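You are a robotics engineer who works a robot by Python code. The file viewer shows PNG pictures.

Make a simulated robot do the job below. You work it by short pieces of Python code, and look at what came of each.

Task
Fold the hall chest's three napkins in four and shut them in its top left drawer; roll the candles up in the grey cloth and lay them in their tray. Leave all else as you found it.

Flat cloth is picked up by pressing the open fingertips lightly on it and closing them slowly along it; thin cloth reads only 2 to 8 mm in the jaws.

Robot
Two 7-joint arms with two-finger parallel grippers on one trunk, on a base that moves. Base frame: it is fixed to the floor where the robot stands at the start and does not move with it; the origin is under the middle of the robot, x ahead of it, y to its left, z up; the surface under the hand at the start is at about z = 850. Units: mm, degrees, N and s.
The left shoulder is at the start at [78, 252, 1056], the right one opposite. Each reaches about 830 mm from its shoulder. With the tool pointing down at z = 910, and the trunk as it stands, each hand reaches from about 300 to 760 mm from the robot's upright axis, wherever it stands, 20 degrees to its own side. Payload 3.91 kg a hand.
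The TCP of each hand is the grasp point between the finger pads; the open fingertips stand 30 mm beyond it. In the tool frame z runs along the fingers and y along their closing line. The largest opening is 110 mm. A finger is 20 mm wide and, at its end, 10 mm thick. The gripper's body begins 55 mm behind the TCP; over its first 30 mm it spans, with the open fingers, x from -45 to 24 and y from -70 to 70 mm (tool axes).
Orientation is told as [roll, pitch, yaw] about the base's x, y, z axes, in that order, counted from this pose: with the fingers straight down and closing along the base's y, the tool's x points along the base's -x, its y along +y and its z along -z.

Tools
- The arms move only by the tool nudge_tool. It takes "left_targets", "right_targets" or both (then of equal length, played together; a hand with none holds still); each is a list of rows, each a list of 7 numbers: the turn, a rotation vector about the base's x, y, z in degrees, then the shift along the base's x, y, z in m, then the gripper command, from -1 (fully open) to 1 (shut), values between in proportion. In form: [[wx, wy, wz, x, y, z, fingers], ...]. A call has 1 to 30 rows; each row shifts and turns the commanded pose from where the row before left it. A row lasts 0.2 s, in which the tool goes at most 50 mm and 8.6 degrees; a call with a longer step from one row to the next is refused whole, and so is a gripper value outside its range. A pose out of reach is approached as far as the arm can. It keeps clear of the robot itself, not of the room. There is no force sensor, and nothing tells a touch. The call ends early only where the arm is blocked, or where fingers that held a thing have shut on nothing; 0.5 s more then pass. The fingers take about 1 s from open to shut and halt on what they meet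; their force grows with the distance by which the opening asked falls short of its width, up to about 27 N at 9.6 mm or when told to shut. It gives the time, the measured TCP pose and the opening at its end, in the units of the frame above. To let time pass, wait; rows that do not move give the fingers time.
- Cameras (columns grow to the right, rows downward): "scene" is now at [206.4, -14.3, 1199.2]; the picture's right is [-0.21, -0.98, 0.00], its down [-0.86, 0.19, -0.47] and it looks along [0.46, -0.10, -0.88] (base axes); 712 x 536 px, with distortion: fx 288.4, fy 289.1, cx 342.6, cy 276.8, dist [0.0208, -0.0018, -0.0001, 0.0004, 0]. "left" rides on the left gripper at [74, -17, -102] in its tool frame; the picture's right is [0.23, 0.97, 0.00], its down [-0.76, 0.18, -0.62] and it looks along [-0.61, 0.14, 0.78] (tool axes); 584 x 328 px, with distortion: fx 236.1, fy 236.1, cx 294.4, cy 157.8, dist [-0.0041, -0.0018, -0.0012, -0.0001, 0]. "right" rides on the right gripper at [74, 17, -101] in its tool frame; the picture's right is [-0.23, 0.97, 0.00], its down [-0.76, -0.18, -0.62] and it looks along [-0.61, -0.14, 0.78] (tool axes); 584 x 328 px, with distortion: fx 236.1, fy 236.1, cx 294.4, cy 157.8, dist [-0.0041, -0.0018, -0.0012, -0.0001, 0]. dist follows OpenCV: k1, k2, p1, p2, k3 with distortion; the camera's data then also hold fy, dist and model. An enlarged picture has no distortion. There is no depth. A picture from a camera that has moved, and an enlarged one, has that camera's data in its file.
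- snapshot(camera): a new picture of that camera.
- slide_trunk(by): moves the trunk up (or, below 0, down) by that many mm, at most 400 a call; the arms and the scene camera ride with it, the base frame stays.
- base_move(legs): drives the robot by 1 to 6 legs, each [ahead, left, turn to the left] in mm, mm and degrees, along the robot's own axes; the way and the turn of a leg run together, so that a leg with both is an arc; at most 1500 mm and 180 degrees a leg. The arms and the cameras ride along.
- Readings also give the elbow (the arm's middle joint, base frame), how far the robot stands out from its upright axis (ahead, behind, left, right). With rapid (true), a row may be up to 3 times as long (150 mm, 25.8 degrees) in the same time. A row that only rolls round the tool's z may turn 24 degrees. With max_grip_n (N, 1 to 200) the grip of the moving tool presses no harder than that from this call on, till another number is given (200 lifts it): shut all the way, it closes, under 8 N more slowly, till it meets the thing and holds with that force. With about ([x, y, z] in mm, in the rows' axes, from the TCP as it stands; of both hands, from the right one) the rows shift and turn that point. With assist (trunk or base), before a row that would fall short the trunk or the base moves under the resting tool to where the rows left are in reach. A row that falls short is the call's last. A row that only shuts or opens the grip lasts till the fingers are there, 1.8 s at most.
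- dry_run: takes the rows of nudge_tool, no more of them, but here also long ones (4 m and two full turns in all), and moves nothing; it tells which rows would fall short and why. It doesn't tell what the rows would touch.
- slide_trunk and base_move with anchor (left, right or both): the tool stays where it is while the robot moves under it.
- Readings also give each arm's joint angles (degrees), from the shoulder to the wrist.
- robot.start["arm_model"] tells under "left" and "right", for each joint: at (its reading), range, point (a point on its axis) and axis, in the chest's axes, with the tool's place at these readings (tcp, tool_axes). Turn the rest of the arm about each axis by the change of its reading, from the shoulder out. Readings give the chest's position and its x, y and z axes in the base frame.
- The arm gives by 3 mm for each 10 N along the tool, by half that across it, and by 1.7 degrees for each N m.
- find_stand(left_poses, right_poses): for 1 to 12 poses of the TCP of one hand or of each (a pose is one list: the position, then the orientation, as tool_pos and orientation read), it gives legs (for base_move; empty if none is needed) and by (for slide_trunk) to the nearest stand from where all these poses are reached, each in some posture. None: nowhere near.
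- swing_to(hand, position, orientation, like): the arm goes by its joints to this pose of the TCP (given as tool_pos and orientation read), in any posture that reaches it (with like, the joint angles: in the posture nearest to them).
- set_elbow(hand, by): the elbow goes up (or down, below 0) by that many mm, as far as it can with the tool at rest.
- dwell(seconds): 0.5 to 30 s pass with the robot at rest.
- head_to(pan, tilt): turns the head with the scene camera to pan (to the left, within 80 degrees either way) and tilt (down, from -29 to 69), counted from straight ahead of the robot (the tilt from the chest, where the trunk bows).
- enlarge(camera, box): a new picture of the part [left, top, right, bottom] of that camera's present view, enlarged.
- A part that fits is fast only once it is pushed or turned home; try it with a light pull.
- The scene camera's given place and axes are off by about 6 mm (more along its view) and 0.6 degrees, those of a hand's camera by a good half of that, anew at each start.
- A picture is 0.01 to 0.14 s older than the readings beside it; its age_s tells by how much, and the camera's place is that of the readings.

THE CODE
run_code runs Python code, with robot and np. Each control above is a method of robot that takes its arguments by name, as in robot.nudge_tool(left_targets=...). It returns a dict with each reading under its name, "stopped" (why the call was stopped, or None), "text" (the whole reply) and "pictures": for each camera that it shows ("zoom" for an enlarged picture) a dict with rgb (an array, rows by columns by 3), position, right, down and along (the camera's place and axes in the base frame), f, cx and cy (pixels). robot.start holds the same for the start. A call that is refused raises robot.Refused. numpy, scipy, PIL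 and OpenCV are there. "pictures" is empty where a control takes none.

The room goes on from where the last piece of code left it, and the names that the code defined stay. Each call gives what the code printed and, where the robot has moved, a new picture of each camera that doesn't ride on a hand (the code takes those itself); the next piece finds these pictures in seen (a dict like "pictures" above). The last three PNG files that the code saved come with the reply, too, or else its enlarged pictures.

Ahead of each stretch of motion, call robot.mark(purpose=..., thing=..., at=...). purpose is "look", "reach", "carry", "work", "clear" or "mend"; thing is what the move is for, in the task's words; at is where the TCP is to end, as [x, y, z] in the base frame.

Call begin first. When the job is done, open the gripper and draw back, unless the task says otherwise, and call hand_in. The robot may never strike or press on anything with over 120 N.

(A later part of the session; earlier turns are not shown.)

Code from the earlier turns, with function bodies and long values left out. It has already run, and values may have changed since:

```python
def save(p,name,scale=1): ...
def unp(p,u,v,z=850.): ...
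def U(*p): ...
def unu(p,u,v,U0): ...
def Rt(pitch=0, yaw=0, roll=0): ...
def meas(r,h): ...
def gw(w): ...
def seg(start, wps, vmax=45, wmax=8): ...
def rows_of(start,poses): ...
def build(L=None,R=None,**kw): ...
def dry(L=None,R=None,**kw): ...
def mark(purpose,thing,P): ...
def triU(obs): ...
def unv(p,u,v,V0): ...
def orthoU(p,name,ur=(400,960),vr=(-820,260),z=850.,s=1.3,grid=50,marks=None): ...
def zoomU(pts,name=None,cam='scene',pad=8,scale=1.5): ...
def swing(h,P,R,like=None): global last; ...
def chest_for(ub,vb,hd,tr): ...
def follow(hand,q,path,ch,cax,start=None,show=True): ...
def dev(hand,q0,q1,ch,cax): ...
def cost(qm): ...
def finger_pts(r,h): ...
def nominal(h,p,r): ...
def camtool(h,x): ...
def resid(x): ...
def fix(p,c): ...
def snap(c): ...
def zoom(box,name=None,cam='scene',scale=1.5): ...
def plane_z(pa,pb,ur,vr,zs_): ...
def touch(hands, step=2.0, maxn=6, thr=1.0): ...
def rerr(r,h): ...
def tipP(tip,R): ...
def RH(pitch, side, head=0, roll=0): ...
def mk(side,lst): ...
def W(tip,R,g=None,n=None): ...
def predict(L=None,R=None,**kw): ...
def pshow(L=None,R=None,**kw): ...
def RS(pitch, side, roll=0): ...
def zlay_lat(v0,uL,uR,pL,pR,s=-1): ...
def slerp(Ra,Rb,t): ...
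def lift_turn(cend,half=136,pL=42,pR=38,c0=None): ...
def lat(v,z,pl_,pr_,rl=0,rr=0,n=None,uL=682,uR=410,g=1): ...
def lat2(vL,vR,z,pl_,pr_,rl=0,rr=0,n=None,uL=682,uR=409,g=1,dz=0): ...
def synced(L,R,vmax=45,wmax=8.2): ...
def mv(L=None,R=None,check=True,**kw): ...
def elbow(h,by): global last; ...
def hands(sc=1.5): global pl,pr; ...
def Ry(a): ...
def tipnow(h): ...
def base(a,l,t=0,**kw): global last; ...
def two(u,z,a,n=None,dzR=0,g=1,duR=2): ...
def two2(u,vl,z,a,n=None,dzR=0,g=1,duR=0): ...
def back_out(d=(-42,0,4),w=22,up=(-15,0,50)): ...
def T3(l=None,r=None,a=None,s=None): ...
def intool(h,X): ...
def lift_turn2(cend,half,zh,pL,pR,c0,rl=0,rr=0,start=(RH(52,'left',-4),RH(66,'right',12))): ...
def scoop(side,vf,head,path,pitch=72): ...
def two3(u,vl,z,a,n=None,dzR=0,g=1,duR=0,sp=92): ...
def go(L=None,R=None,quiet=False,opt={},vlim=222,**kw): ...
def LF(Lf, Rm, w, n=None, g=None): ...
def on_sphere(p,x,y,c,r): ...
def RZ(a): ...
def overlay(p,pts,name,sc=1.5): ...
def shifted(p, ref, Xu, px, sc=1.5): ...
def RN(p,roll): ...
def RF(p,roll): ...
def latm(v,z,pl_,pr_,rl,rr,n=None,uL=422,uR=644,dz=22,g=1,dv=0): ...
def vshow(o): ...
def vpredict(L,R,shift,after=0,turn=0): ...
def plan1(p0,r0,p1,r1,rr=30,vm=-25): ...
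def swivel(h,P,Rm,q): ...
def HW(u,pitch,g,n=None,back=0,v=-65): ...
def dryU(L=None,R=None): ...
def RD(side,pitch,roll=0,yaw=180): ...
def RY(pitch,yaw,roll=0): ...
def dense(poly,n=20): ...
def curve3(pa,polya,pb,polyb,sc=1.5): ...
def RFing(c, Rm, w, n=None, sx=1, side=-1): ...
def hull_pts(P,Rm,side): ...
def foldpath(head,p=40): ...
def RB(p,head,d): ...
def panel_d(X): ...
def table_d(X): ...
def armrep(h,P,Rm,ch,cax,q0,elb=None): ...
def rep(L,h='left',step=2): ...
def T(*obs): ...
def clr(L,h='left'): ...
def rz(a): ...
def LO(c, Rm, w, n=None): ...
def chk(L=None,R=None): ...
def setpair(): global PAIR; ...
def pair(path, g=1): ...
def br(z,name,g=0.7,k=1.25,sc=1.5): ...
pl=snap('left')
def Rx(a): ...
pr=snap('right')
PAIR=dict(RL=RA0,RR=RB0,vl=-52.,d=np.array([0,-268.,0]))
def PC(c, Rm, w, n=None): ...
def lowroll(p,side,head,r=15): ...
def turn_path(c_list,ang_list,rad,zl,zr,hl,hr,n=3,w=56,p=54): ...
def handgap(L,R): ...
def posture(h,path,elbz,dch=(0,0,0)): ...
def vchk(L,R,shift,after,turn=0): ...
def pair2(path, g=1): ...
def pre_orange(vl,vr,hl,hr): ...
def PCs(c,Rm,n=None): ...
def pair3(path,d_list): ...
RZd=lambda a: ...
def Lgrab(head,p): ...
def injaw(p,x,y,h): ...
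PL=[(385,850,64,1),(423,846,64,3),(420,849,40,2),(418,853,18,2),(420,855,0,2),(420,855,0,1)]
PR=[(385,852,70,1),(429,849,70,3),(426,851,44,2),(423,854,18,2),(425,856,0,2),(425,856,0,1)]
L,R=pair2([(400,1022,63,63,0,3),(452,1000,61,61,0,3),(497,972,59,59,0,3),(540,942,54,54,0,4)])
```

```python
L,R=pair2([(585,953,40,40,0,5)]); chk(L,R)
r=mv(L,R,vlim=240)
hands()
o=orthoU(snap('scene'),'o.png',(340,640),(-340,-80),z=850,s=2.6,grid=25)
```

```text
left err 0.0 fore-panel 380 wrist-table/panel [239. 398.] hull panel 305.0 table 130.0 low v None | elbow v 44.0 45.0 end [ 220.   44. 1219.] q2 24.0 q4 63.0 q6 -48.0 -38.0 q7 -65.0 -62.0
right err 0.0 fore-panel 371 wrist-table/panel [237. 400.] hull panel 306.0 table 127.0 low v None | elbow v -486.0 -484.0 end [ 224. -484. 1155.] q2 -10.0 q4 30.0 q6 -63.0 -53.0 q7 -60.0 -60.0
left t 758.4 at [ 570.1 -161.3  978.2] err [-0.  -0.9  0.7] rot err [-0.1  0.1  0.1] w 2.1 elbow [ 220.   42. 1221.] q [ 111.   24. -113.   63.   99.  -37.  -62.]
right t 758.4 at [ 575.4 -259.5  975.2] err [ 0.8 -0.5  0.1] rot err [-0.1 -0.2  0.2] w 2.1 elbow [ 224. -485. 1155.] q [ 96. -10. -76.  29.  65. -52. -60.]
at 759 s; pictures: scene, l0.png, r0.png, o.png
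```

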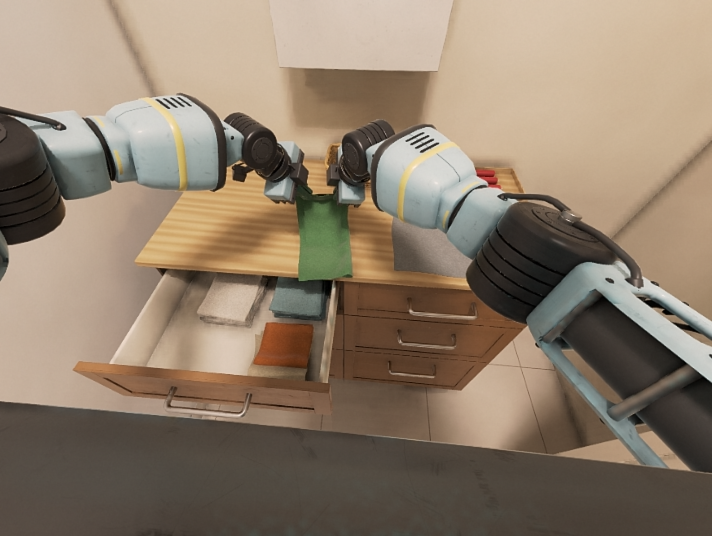

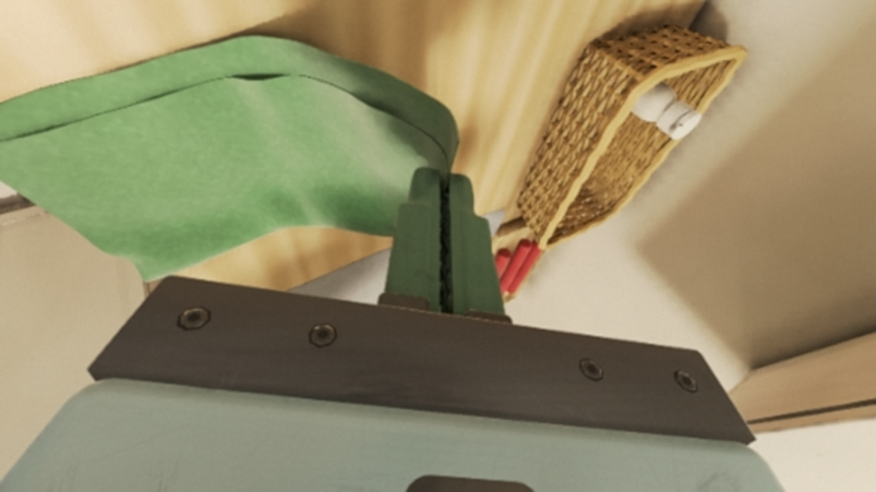

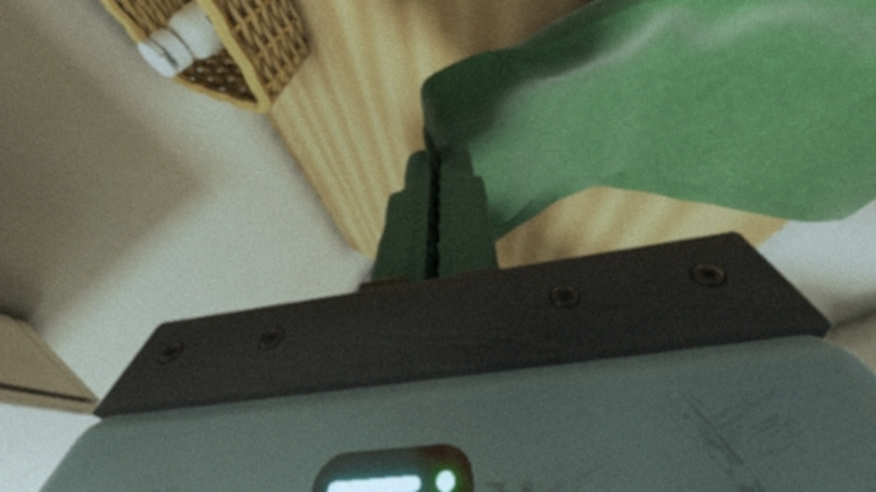

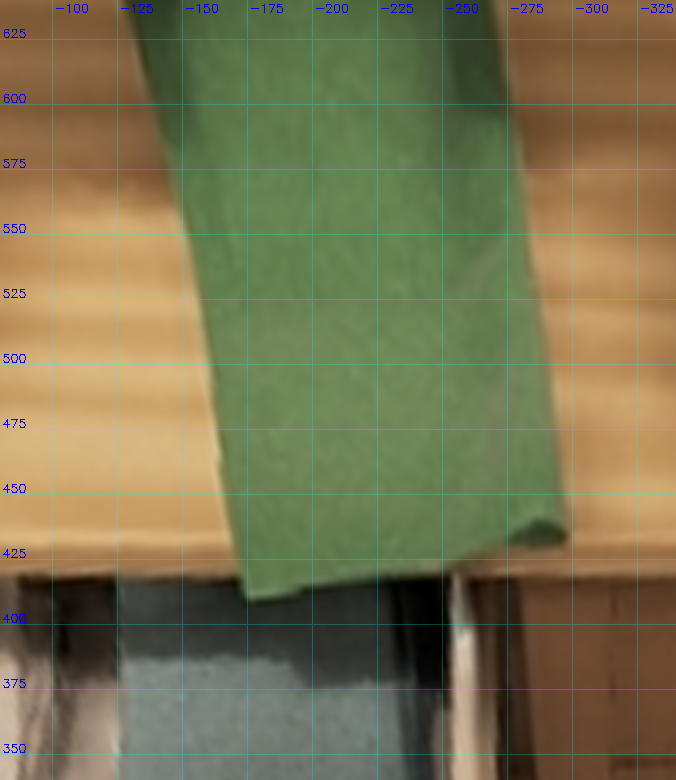

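```python
def pair4(path,g=1):
    # rows: (u,z,a,dv,yaw,n[,g])
    L=[];R=[]
    for p in path:
        u,z,a,dv,yaw,n=p[:6]; gg=p[6] if len(p)>6 else g; M=RZd(yaw)@Ry(a)
        t=np.array([u,PAIR['vl']+dv,z]); L.append(W(t,M@PAIR['RL'],gg,n)); R.append(W(t+M@PAIR['d'],M@PAIR['RR'],gg,n))
    return L,R
L,R=pair4([(545,950,38,-6,3,3),(500,922,27,-14,6,3),(455,892,16,-22,8,3),(434,878,11,-26,9,2)]); chk(L,R)
mark('work','green napkin',(400,-236,876))
r=mv(L,R,vlim=240)
z=zoomU([(370,-130,850),(570,-340,880),(370,-340,850),(570,-130,880)],'z1.png')
zl=zoom([180,20,360,170],'zl.png','left'); zr=zoom([220,0,420,150],'zr.png','right')
print(tipnow('left'),tipnow('right'))
```

```text
left err 0.0 fore-panel 181 wrist-table/panel [169. 160.] hull panel 99.0 table 75.0 low v None | elbow v 53.0 112.0 end [ 171.  108. 1117.] q2 26.0 q4 109.0 q6 -62.0 -33.0 q7 -54.0 17.0
right err 0.0 fore-panel 219 wrist-table/panel [147. 192.] hull panel 127.0 table 52.0 low v None | elbow v -652.0 -513.0 end [ 171. -652. 1024.] q2 -5.0 q4 93.0 q6 -55.0 -49.0 q7 -54.0 -17.0
left t 761.3 at [ 407.6 -192.2  892.5] err [-0.5 -1.7  0.2] rot err [ 0.2  0.3 -0.1] w 2.1 elbow [ 178.  104. 1128.] q [  92.   36. -114.  110.   -4.  -63.   19.]
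right t 761.3 at [ 428.7 -287.3  892. ] err [ 0.2 -0.4 -0.3] rot err [-0.1 -0.2 -0. ] w 2.1 elbow [ 179. -653. 1037.] q [ 74.  19. -88.  93.  -0. -49. -12.]
[ 434.         -195.24919696  878.        ] [ 451.68811986 -274.33282367  878.02758221]
at 761 s; pictures: scene, z1.png, zl.png, zr.png
```

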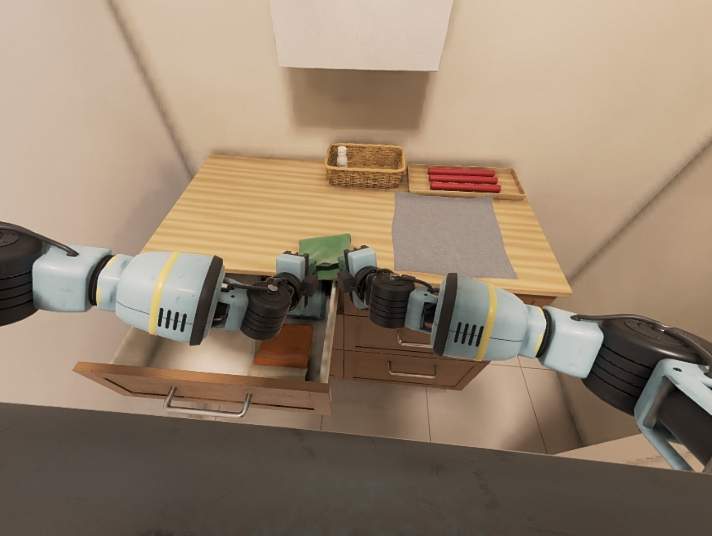

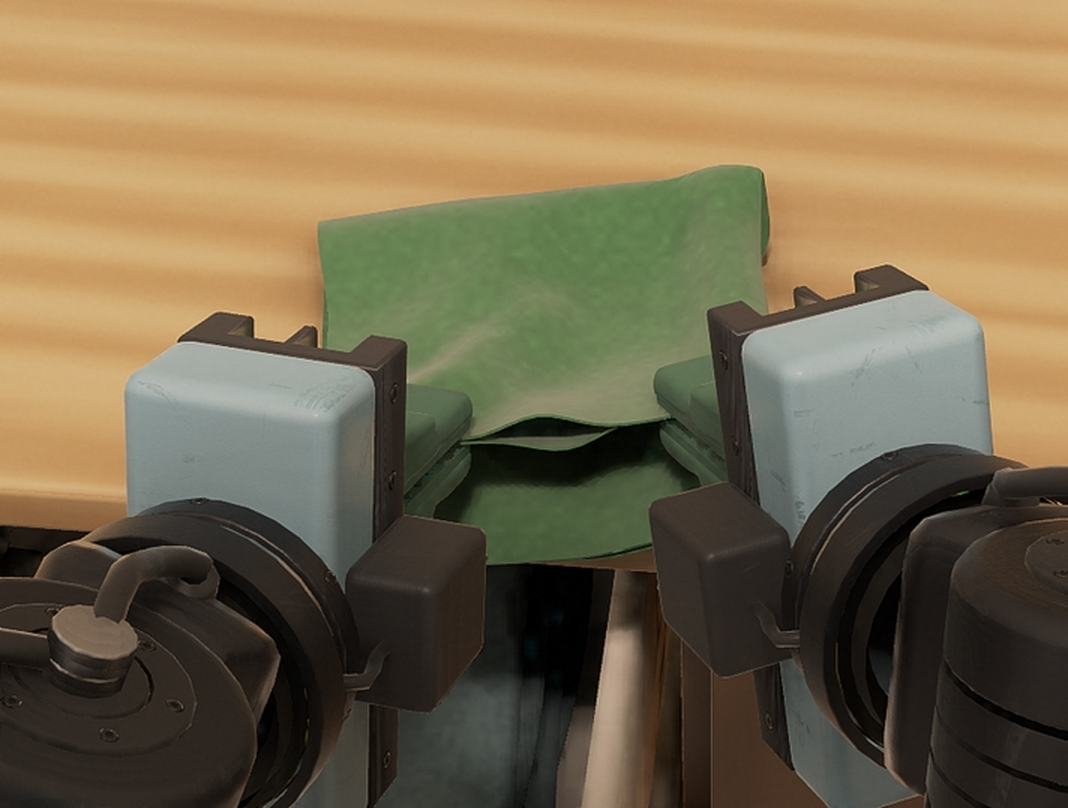

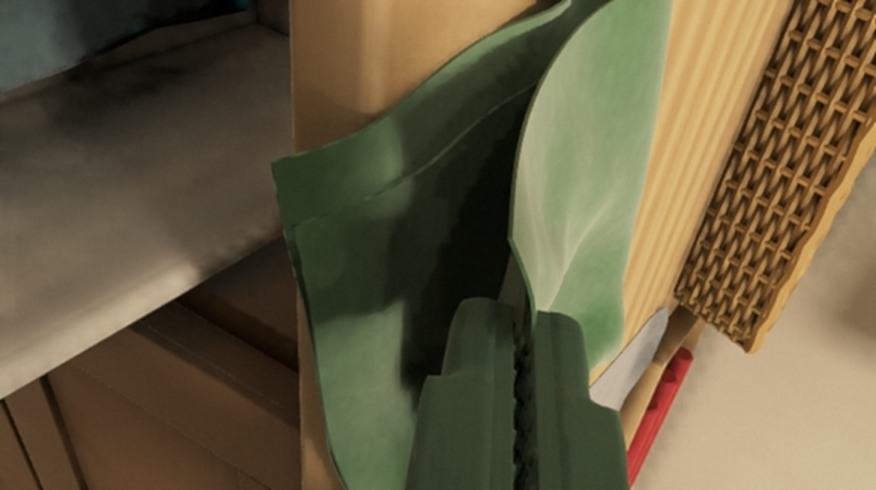

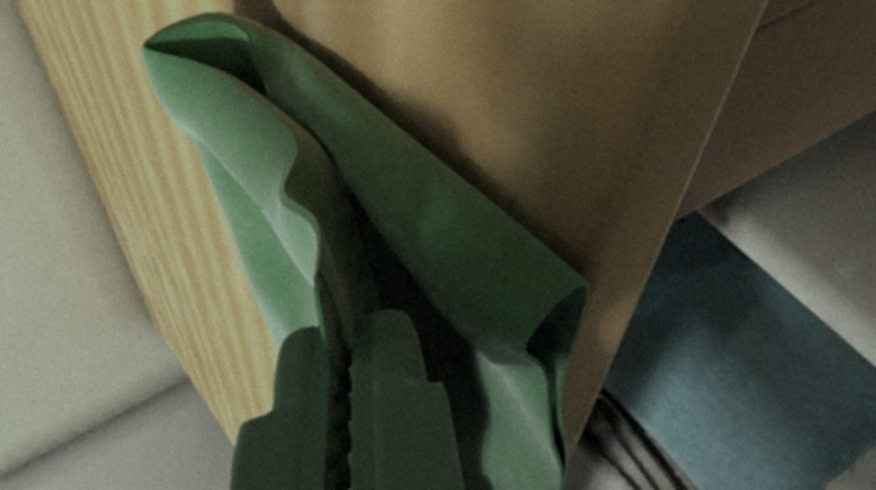

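```python
import inspect
hands()
ps=snap('scene'); save(ps,'s0.png',1.5)
print(tipnow('left'),tipnow('right'))
```

```text
[ 434.         -195.24919696  878.        ] [ 451.68811986 -274.33282367  878.02758221]
at 761 s; pictures: l0.png, r0.png, s0.png
```

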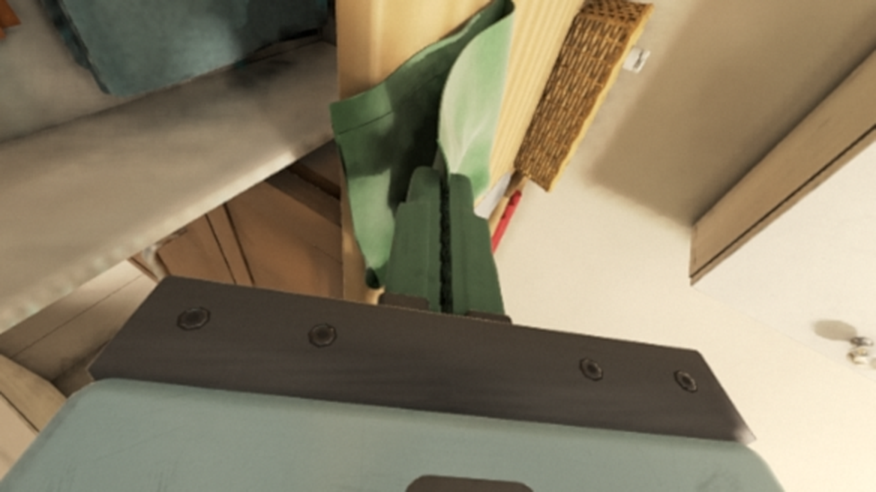

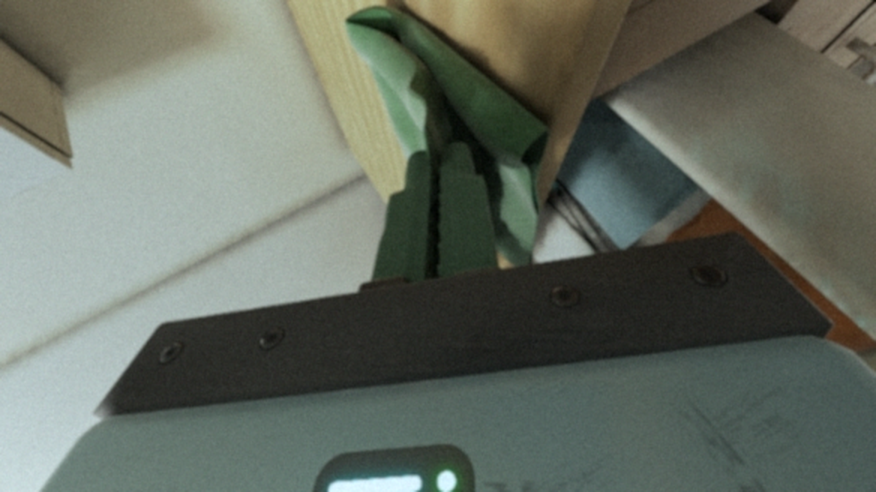

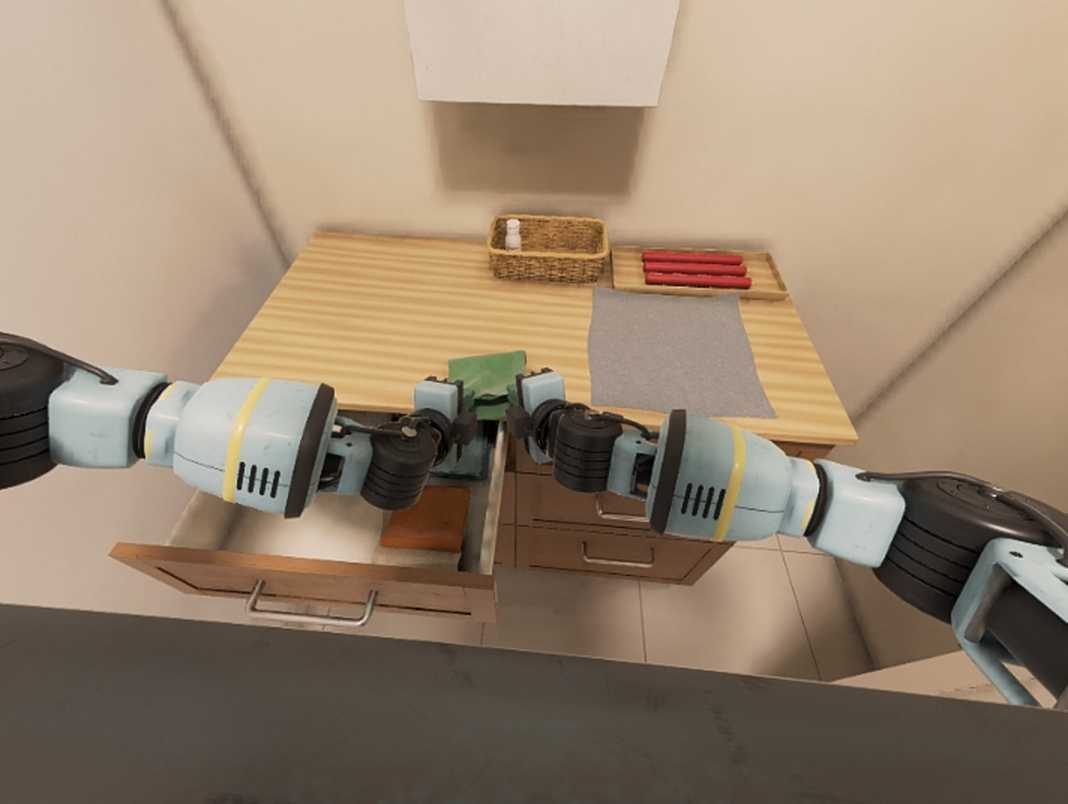

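```python
L,R=pair4([(424,874,8,-27,9,2),(421,865,5,-27,9,2)])
chk(L,R)
mark('work','green napkin',(421,-196,865))
r=mv(L,R,vlim=240)
hands()
z=zoomU([(380,-140,850),(560,-330,850),(380,-330,900),(560,-140,900)],'z0.png')
```

```text
left err 0.0 fore-panel 149 wrist-table/panel [173. 126.] hull panel 75.0 table 100.0 low v None | elbow v 100.0 104.0 end [ 173.  100. 1105.] q2 35.0 q4 110.0 q6 -68.0 -64.0 q7 21.0 23.0
right err 0.0 fore-panel 194 wrist-table/panel [145. 161.] hull panel 107.0 table 65.0 low v None | elbow v -657.0 -655.0 end [ 162. -656. 1013.] q2 20.0 q4 94.0 q6 -49.0 -48.0 q7 -11.0 -8.0
left t 762.6 at [ 393.  -193.   877.2] err [-0.7 -1.4  0.6] rot err [ 0.1  0.1 -0.2] w 2.1 elbow [ 171.  100. 1104.] q [  88.   35. -115.  109.  -15.  -67.   23.]
right t 762.6 at [ 415.  -289.   877.4] err [ 0.8 -0.9  0.2] rot err [-0.2 -0.2  0.1] w 2.1 elbow [ 160. -656. 1012.] q [ 69.  20. -87.  93. -14. -48.  -8.]
at 763 s; pictures: scene, l0.png, r0.png, z0.png
```

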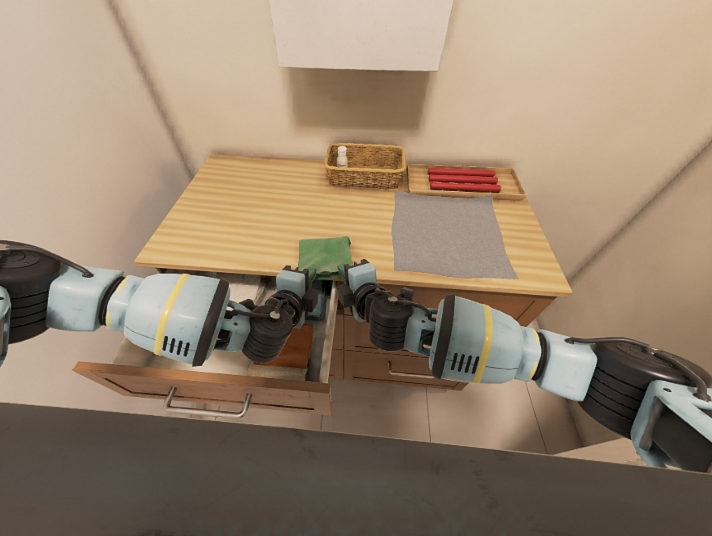

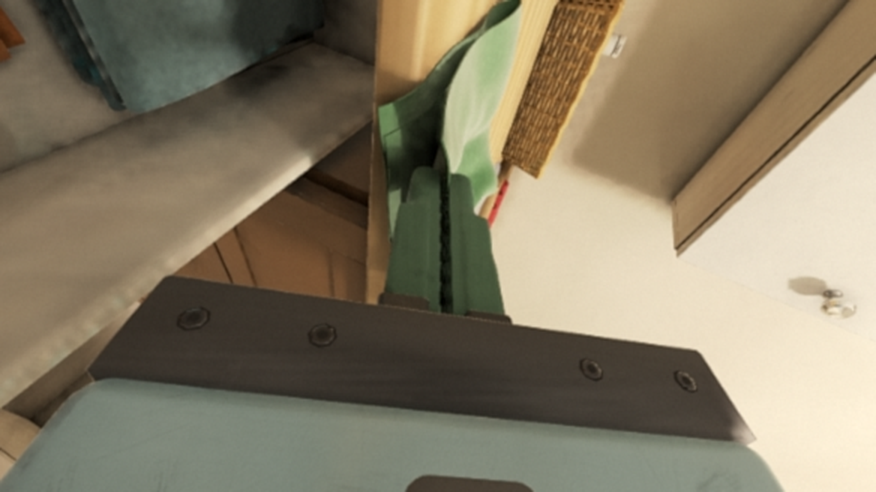

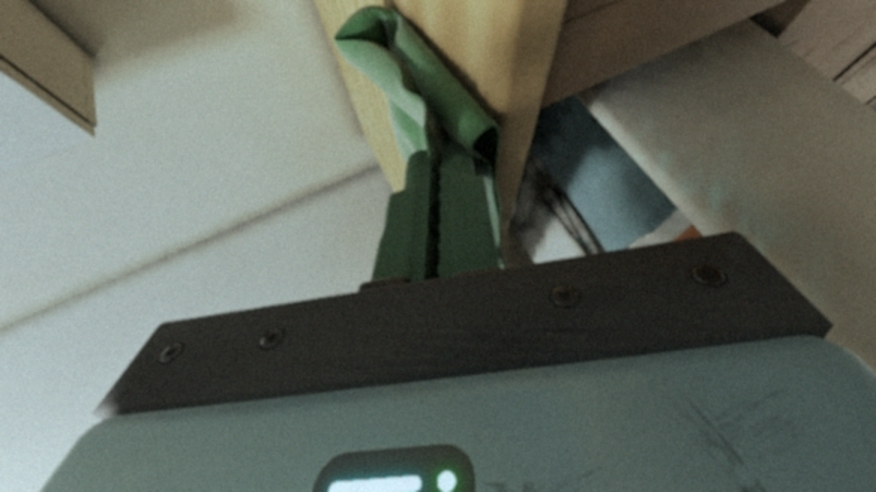

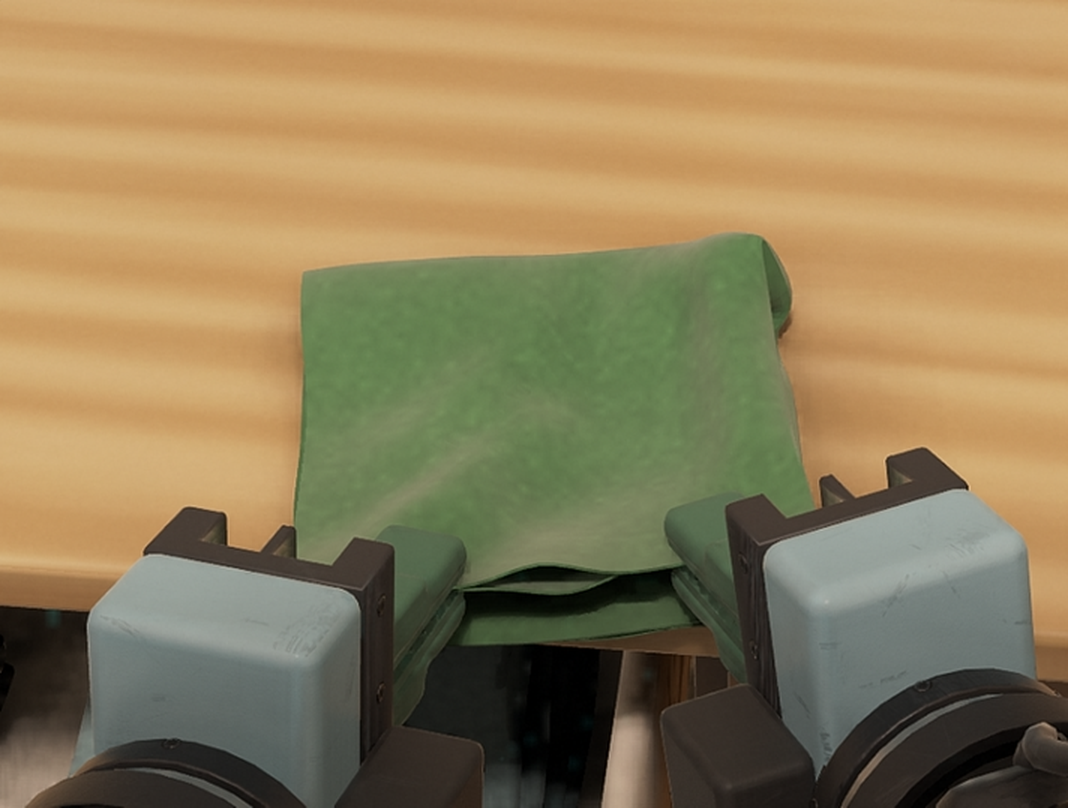

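```python
for nm,x,y,zz in [('head top mid',565,567,874),('head top L',465,588,869),('head top R',665,570,869),('head low',560,592,868),('foot mid',570,640,851),('foot R',680,628,851),('foot L',470,644,851),('far L',302,272,865),('far R',760,237,875)]:
    print(nm,U(unp(z,x/1.5,y/1.5,zz)).round(1))
print(U(unp(pl,380/1.5,107/1.5,850)).round(1), U(unp(pr,497/1.5,127/1.5,852)).round(1))
```

```text
head top mid [ 423.5 -240.7  874. ]
head top L [ 418.9 -216.7  869. ]
head top R [ 428.8 -264.3  869. ]
head low [ 420.5 -239.6  868. ]
foot mid [ 419.1 -241.5  851. ]
foot R [ 425.3 -268.1  851. ]
foot L [ 415.7 -217.1  851. ]
far L [ 525.6 -156.6  865. ]
far R [ 539.7 -278.4  875. ]
[ 393.5 -155.8  850. ] [ 423.4 -308.1  852. ]
at 763 s; pictures: none, as the robot has not moved
```

```python
L,R=back_out(d=(-42,0,4),w=22,up=(-8,0,4))
chk(L,R)
mark('clear','green napkin',L[-1][0])
r=mv(L,R,vlim=240)
hands()
z=zoomU([(380,-140,850),(560,-330,850),(380,-330,900),(560,-140,900)],'z0.png')
```

```text
left err 0.0 fore-panel 151 wrist-table/panel [174. 116.] hull panel 44.0 table 101.0 low v None | elbow v 101.0 113.0 end [ 162.  113. 1101.] q2 35.0 q4 119.0 q6 -75.0 -67.0 q7 21.0 23.0
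right err 0.0 fore-panel 194 wrist-table/panel [146. 145.] hull panel 72.0 table 67.0 low v None | elbow v -668.0 -655.0 end [ 150. -668. 1004.] q2 20.0 q4 104.0 q6 -57.0 -48.0 q7 -9.0 -8.0
left t 764.4 at [ 345.4 -193.7  889.3] err [-0.2 -1.9  0.3] rot err [ 0.1  0.1 -0.2] w 22.0 elbow [ 163.  112. 1102.] q [  87.   37. -117.  119.  -17.  -75.   21.]
right t 764.4 at [ 366.6 -288.4  889.4] err [ 0.8 -1.  -0.2] rot err [-0.2 -0.2  0.1] w 22.0 elbow [ 150. -669. 1006.] q [ 67.  22. -89. 104. -16. -56.  -9.]
at 764 s; pictures: scene, l0.png, r0.png, z0.png
```

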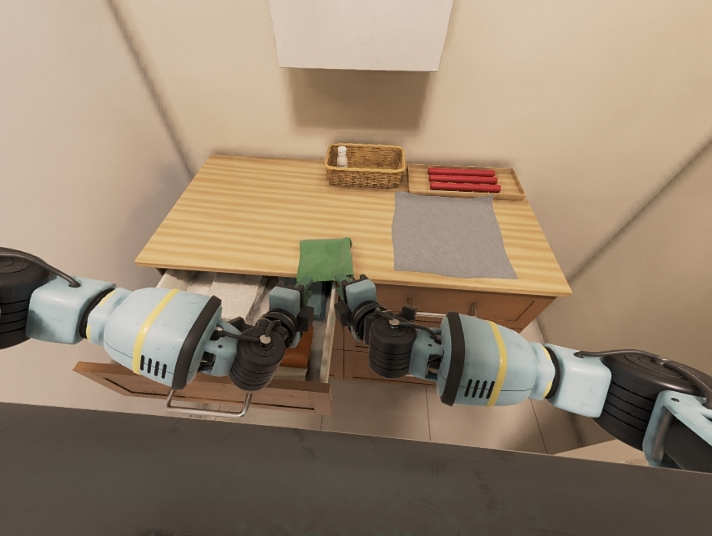

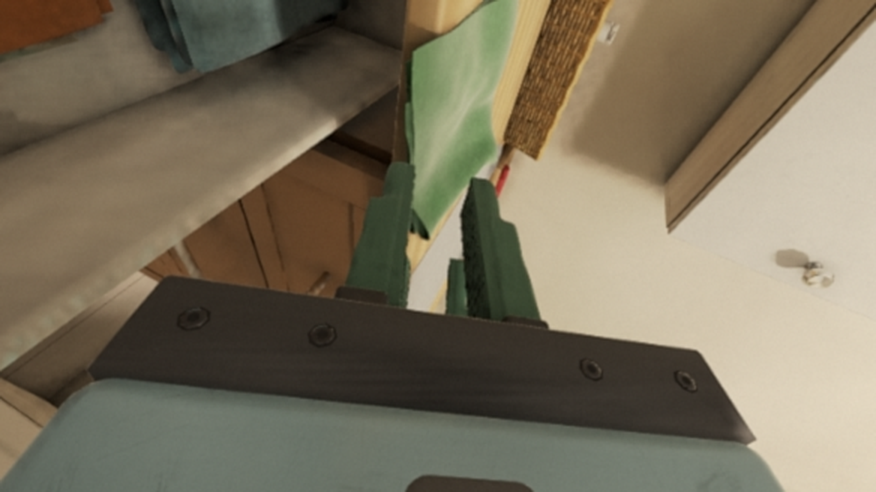

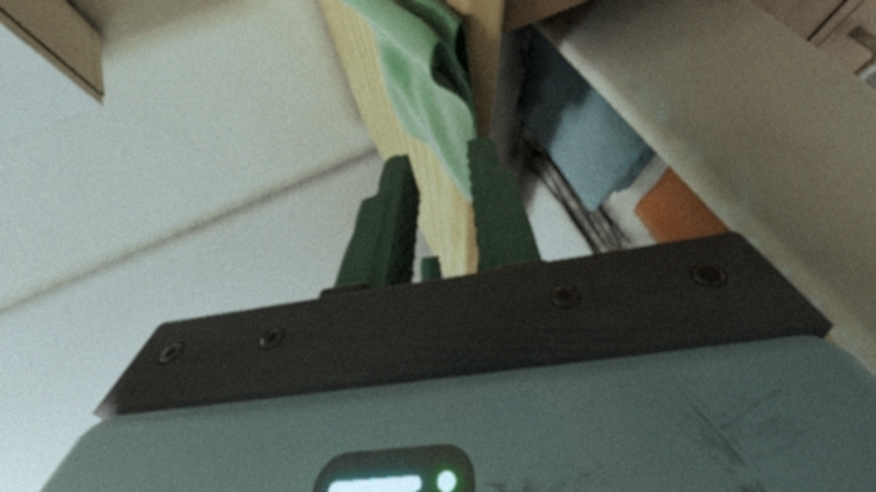

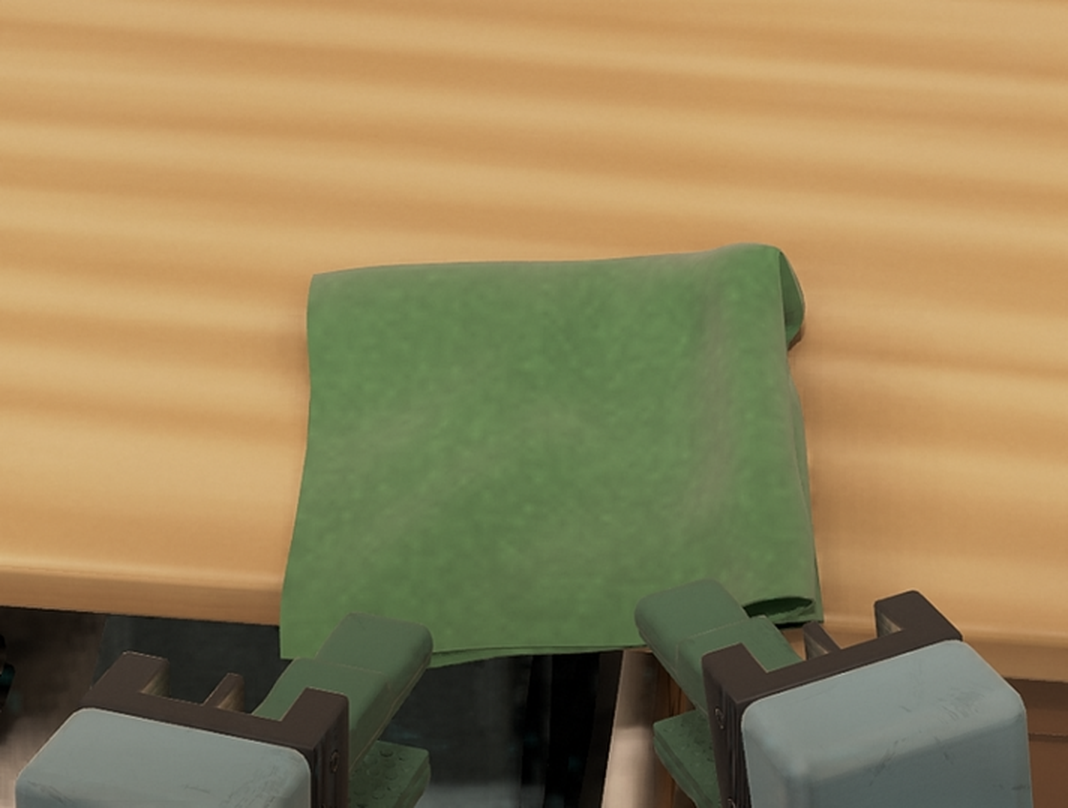

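```python
for nm,x,y,zz in [('near L',281,658,847),('near mid',540,652,850),('near mid lower',470,662,848),('near R top',815,603,862),('near R low',822,622,851),('far L',314,275,865),('far R',775,247,875),('table edge L',200,600,848),('table edge R',950,635,848)]:
    print(nm,U(unp(z,x/1.5,y/1.5,zz)).round(1))
zl=zoom([220,0,380,180],'zl.png','left'); zr=zoom([200,0,380,150],'zr.png','right')
print(PL,PR)
print(tipnow('left'),tipnow('right'))
```

```text
near L [ 410.1 -170.5  847. ]
near mid [ 415.5 -234.5  850. ]
near mid lower [ 412.4 -217.4  848. ]
near R top [ 427.5 -301.1  862. ]
near R low [ 430.3 -303.   851. ]
far L [ 524.9 -159.9  865. ]
far R [ 536.4 -282.7  875. ]
table edge L [ 425.6 -147.1  848. ]
table edge R [ 431.5 -334.9  848. ]
[(385, 850, 64, 1), (423, 846, 64, 3), (420, 849, 40, 2), (418, 853, 18, 2), (420, 855, 0, 2), (420, 855, 0, 1)] [(385, 852, 70, 1), (429, 849, 70, 3), (426, 851, 44, 2), (423, 854, 18, 2), (425, 856, 0, 2), (425, 856, 0, 1)]
[ 372.85269164 -196.41983215  877.42475054] [ 390.36696885 -274.60284739  877.98516652]
at 764 s; pictures: zl.png, zr.png
```

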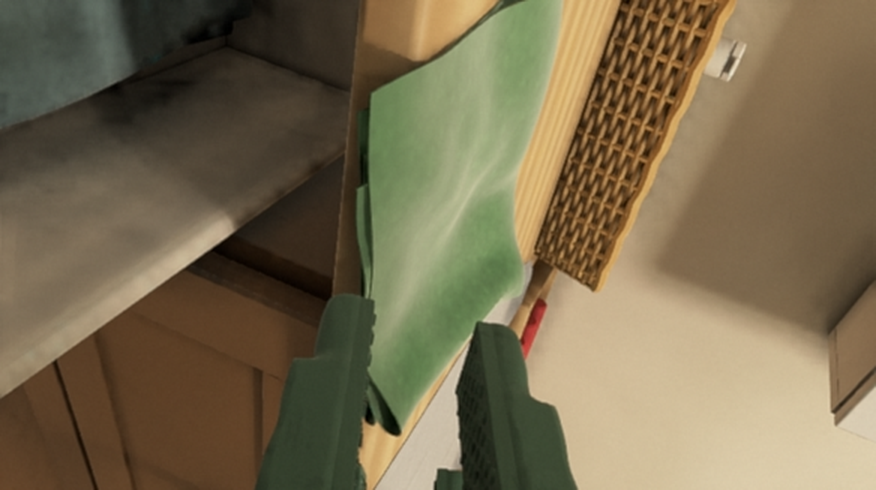

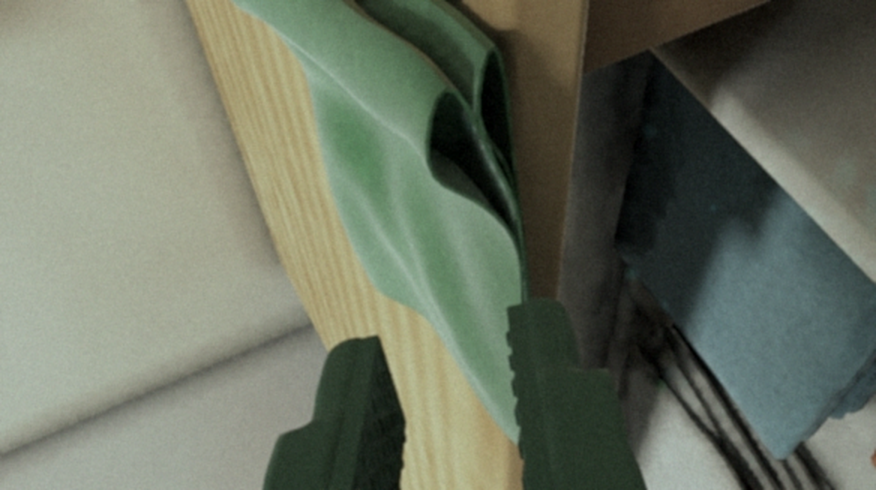

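```python
print('top corner',T((zl,372,95),(z,281,658)))
for nm,x,y in [('top',372,95),('2nd',360,112),('3rd',358,187)]:
    print(nm,[U(unp(zl,x/1.5,y/1.5,zz)).round(1) for zz in (844,848,852)], unu(zl,x/1.5,y/1.5,402).round(1), unu(zl,x/1.5,y/1.5,410).round(1))
zl2=zoom([255,20,300,100],'zl.png','left',scale=1.0)
z2=zoomU([(395,-160,850),(440,-250,850)],'z2.png')
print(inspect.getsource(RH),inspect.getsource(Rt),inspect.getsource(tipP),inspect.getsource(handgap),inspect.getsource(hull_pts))
```

```text
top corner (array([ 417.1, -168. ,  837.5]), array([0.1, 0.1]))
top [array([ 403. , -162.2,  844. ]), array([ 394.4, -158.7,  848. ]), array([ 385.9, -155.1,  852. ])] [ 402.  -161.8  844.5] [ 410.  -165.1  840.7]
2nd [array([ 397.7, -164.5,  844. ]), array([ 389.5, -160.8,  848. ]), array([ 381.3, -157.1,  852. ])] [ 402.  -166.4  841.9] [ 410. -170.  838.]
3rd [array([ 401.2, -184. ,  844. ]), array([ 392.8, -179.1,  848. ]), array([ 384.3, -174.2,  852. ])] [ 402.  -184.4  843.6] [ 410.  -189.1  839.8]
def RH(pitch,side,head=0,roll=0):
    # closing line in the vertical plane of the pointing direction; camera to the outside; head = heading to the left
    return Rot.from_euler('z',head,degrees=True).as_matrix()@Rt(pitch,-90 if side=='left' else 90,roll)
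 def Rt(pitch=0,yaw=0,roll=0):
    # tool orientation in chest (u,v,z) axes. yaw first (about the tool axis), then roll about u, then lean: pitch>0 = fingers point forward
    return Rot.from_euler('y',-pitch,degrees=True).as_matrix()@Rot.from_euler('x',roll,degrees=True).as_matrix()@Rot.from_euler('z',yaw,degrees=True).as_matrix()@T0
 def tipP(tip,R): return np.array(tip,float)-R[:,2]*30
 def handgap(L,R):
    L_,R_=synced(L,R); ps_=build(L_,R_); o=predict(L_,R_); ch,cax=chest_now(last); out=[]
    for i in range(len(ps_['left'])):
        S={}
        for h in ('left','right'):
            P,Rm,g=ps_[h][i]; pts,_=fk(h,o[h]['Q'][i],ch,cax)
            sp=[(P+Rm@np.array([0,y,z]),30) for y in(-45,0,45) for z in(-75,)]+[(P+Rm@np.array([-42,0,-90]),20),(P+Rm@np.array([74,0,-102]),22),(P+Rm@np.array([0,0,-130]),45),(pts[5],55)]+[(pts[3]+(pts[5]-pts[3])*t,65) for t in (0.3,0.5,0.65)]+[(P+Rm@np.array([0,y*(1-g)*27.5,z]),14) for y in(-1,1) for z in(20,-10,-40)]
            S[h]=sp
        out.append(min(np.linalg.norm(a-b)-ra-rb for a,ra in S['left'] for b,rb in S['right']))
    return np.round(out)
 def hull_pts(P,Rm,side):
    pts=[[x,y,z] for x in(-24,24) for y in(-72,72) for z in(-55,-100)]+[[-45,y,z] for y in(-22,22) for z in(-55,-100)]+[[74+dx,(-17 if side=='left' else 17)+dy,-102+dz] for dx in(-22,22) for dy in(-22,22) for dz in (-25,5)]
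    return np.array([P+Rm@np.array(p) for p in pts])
at 764 s; pictures: zl.png, z2.png
```

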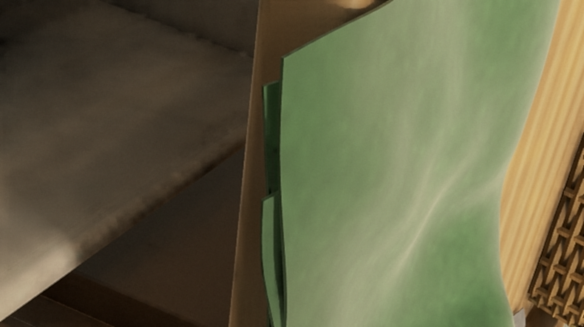

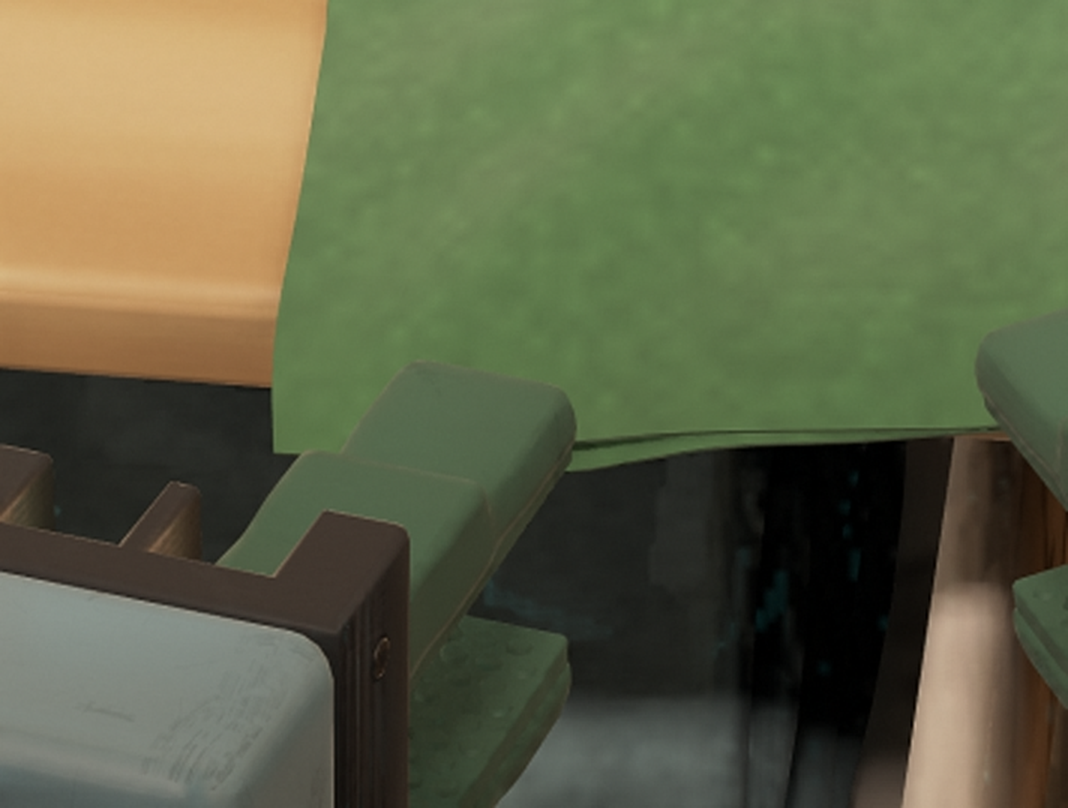

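```python
L=scoop('left',-195,-10,[(378,856,56,2)]+PL)
RRp=RH(72,'right',18)
R=[W((368,-283,862),RRp,gw(56),2)]+[W((368,-283,862),RRp,gw(56),p[3]) for p in PL]
chk(L,R); print(handgap(L,R))
mark('reach','green napkin',(420,-197,855))
r=mv(L,R,vlim=240)
hands()
z=zoomU([(380,-140,850),(560,-330,850),(380,-330,900),(560,-140,900)],'z0.png')
```

```text
left err 0.0 fore-panel 115 wrist-table/panel [164.  82.] hull panel 30.0 table 94.0 low v None | elbow v 91.0 111.0 end [ 169.   95. 1091.] q2 33.0 q4 116.0 q6 -75.0 -68.0 q7 23.0 27.0
right err 0.0 fore-panel 159 wrist-table/panel [204. 104.] hull panel 35.0 table 134.0 low v None | elbow v -660.0 -650.0 end [ 126. -650.  973.] q2 19.0 q4 104.0 q6 -68.0 -62.0 q7 -6.0 -3.0
[28. 29. 30. 33. 37. 44. 43. 42. 41. 40. 40. 41. 41.]
left t 767.1 at [ 391.6 -193.6  864.4] err [-0.3 -1.8  0.1] rot err [0.1 0.1 0. ] w 3.1 elbow [ 171.   93. 1091.] q [  85.   34. -117.  106.  -23.  -69.   26.]
right t 767.1 at [ 342.  -292.   871.1] err [ 1.2 -0.1 -0.2] rot err [-0.2 -0.1 -0.3] w 56.3 elbow [ 125. -649.  971.] q [ 59.  18. -88. 102. -30. -68.  -4.]
at 767 s; pictures: scene, l0.png, r0.png, z0.png
```

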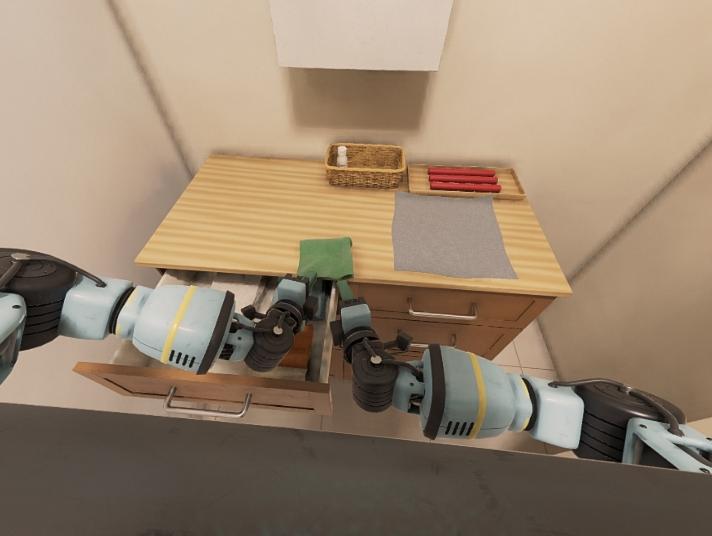

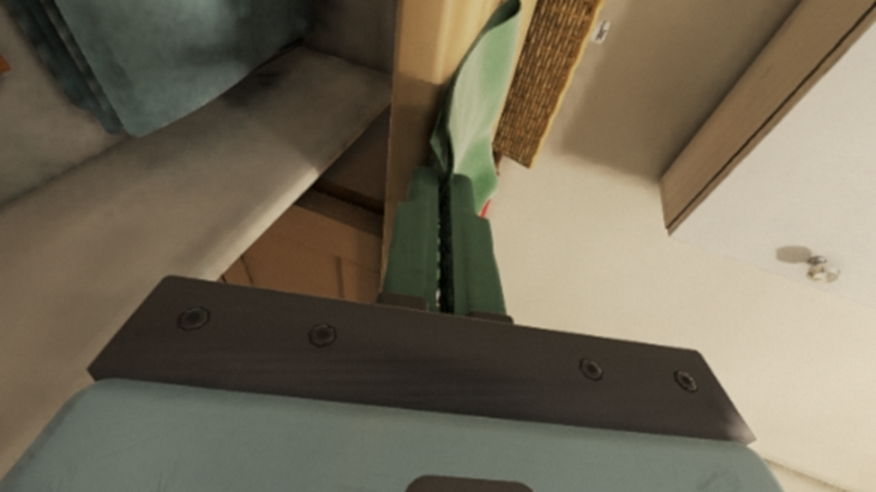

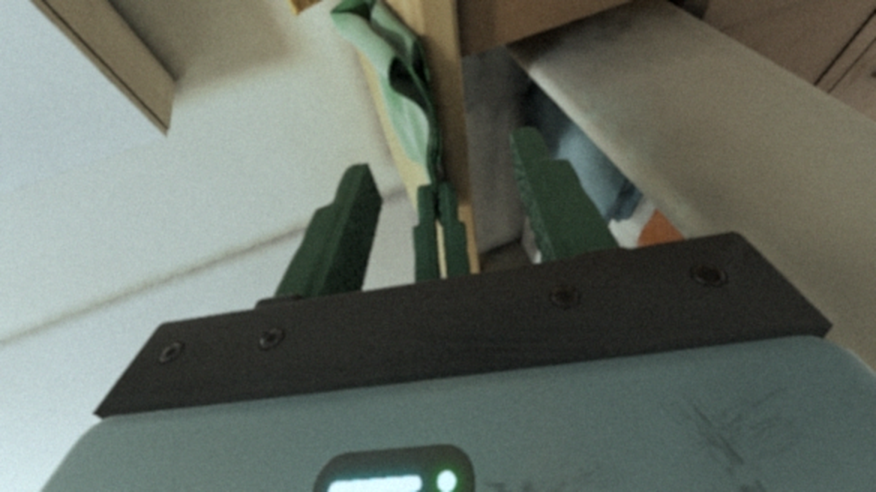

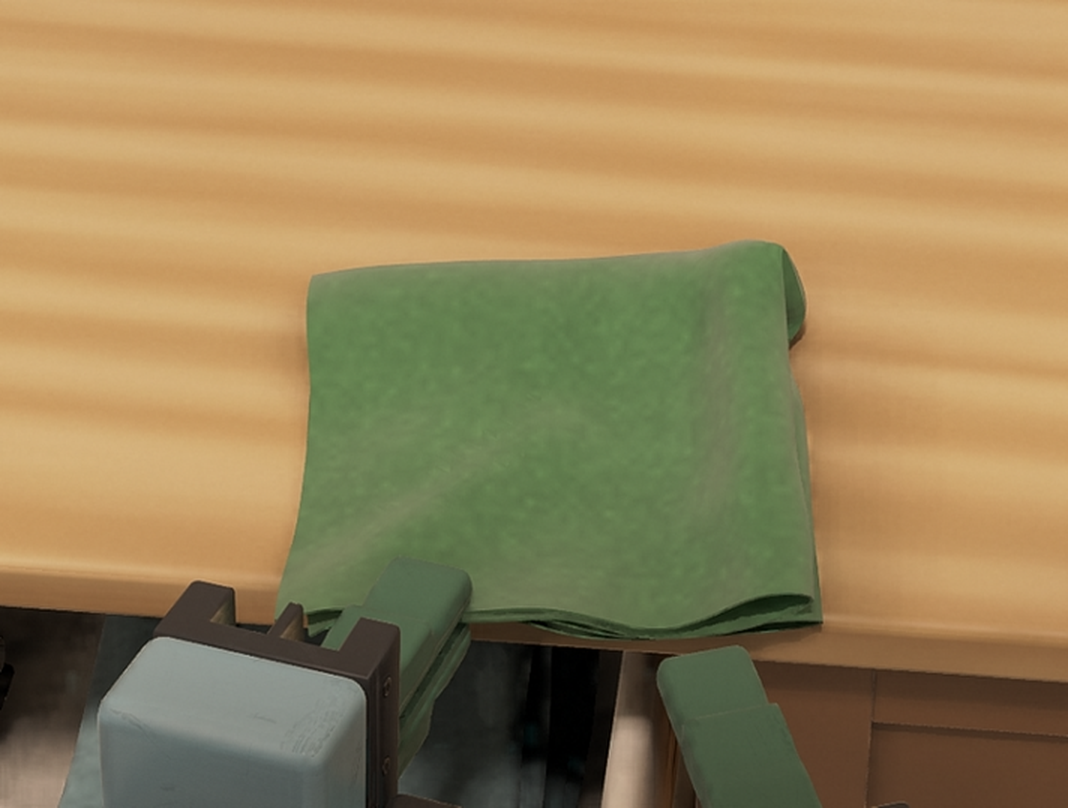

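```python
mark('work','green napkin',(406,-197,855))
L=[W((413,-197,855),RH(72,'left',-14),1,2),W((406,-197,854),RH(72,'left',-19),1,3)]
r=mv(L,None,vlim=240)
hands()
z=zoomU([(380,-140,850),(560,-330,850),(380,-330,900),(560,-140,900)],'z0.png')
```

```text
left t 768.7 at [ 378.5 -188.6  863.4] err [-0.5 -0.9  0.1] rot err [0.2 0.2 0. ] w 3.1 elbow [ 159.  117. 1101.] q [  87.   38. -120.  108.  -30.  -60.   27.]
at 769 s; pictures: scene, l0.png, r0.png, z0.png
```

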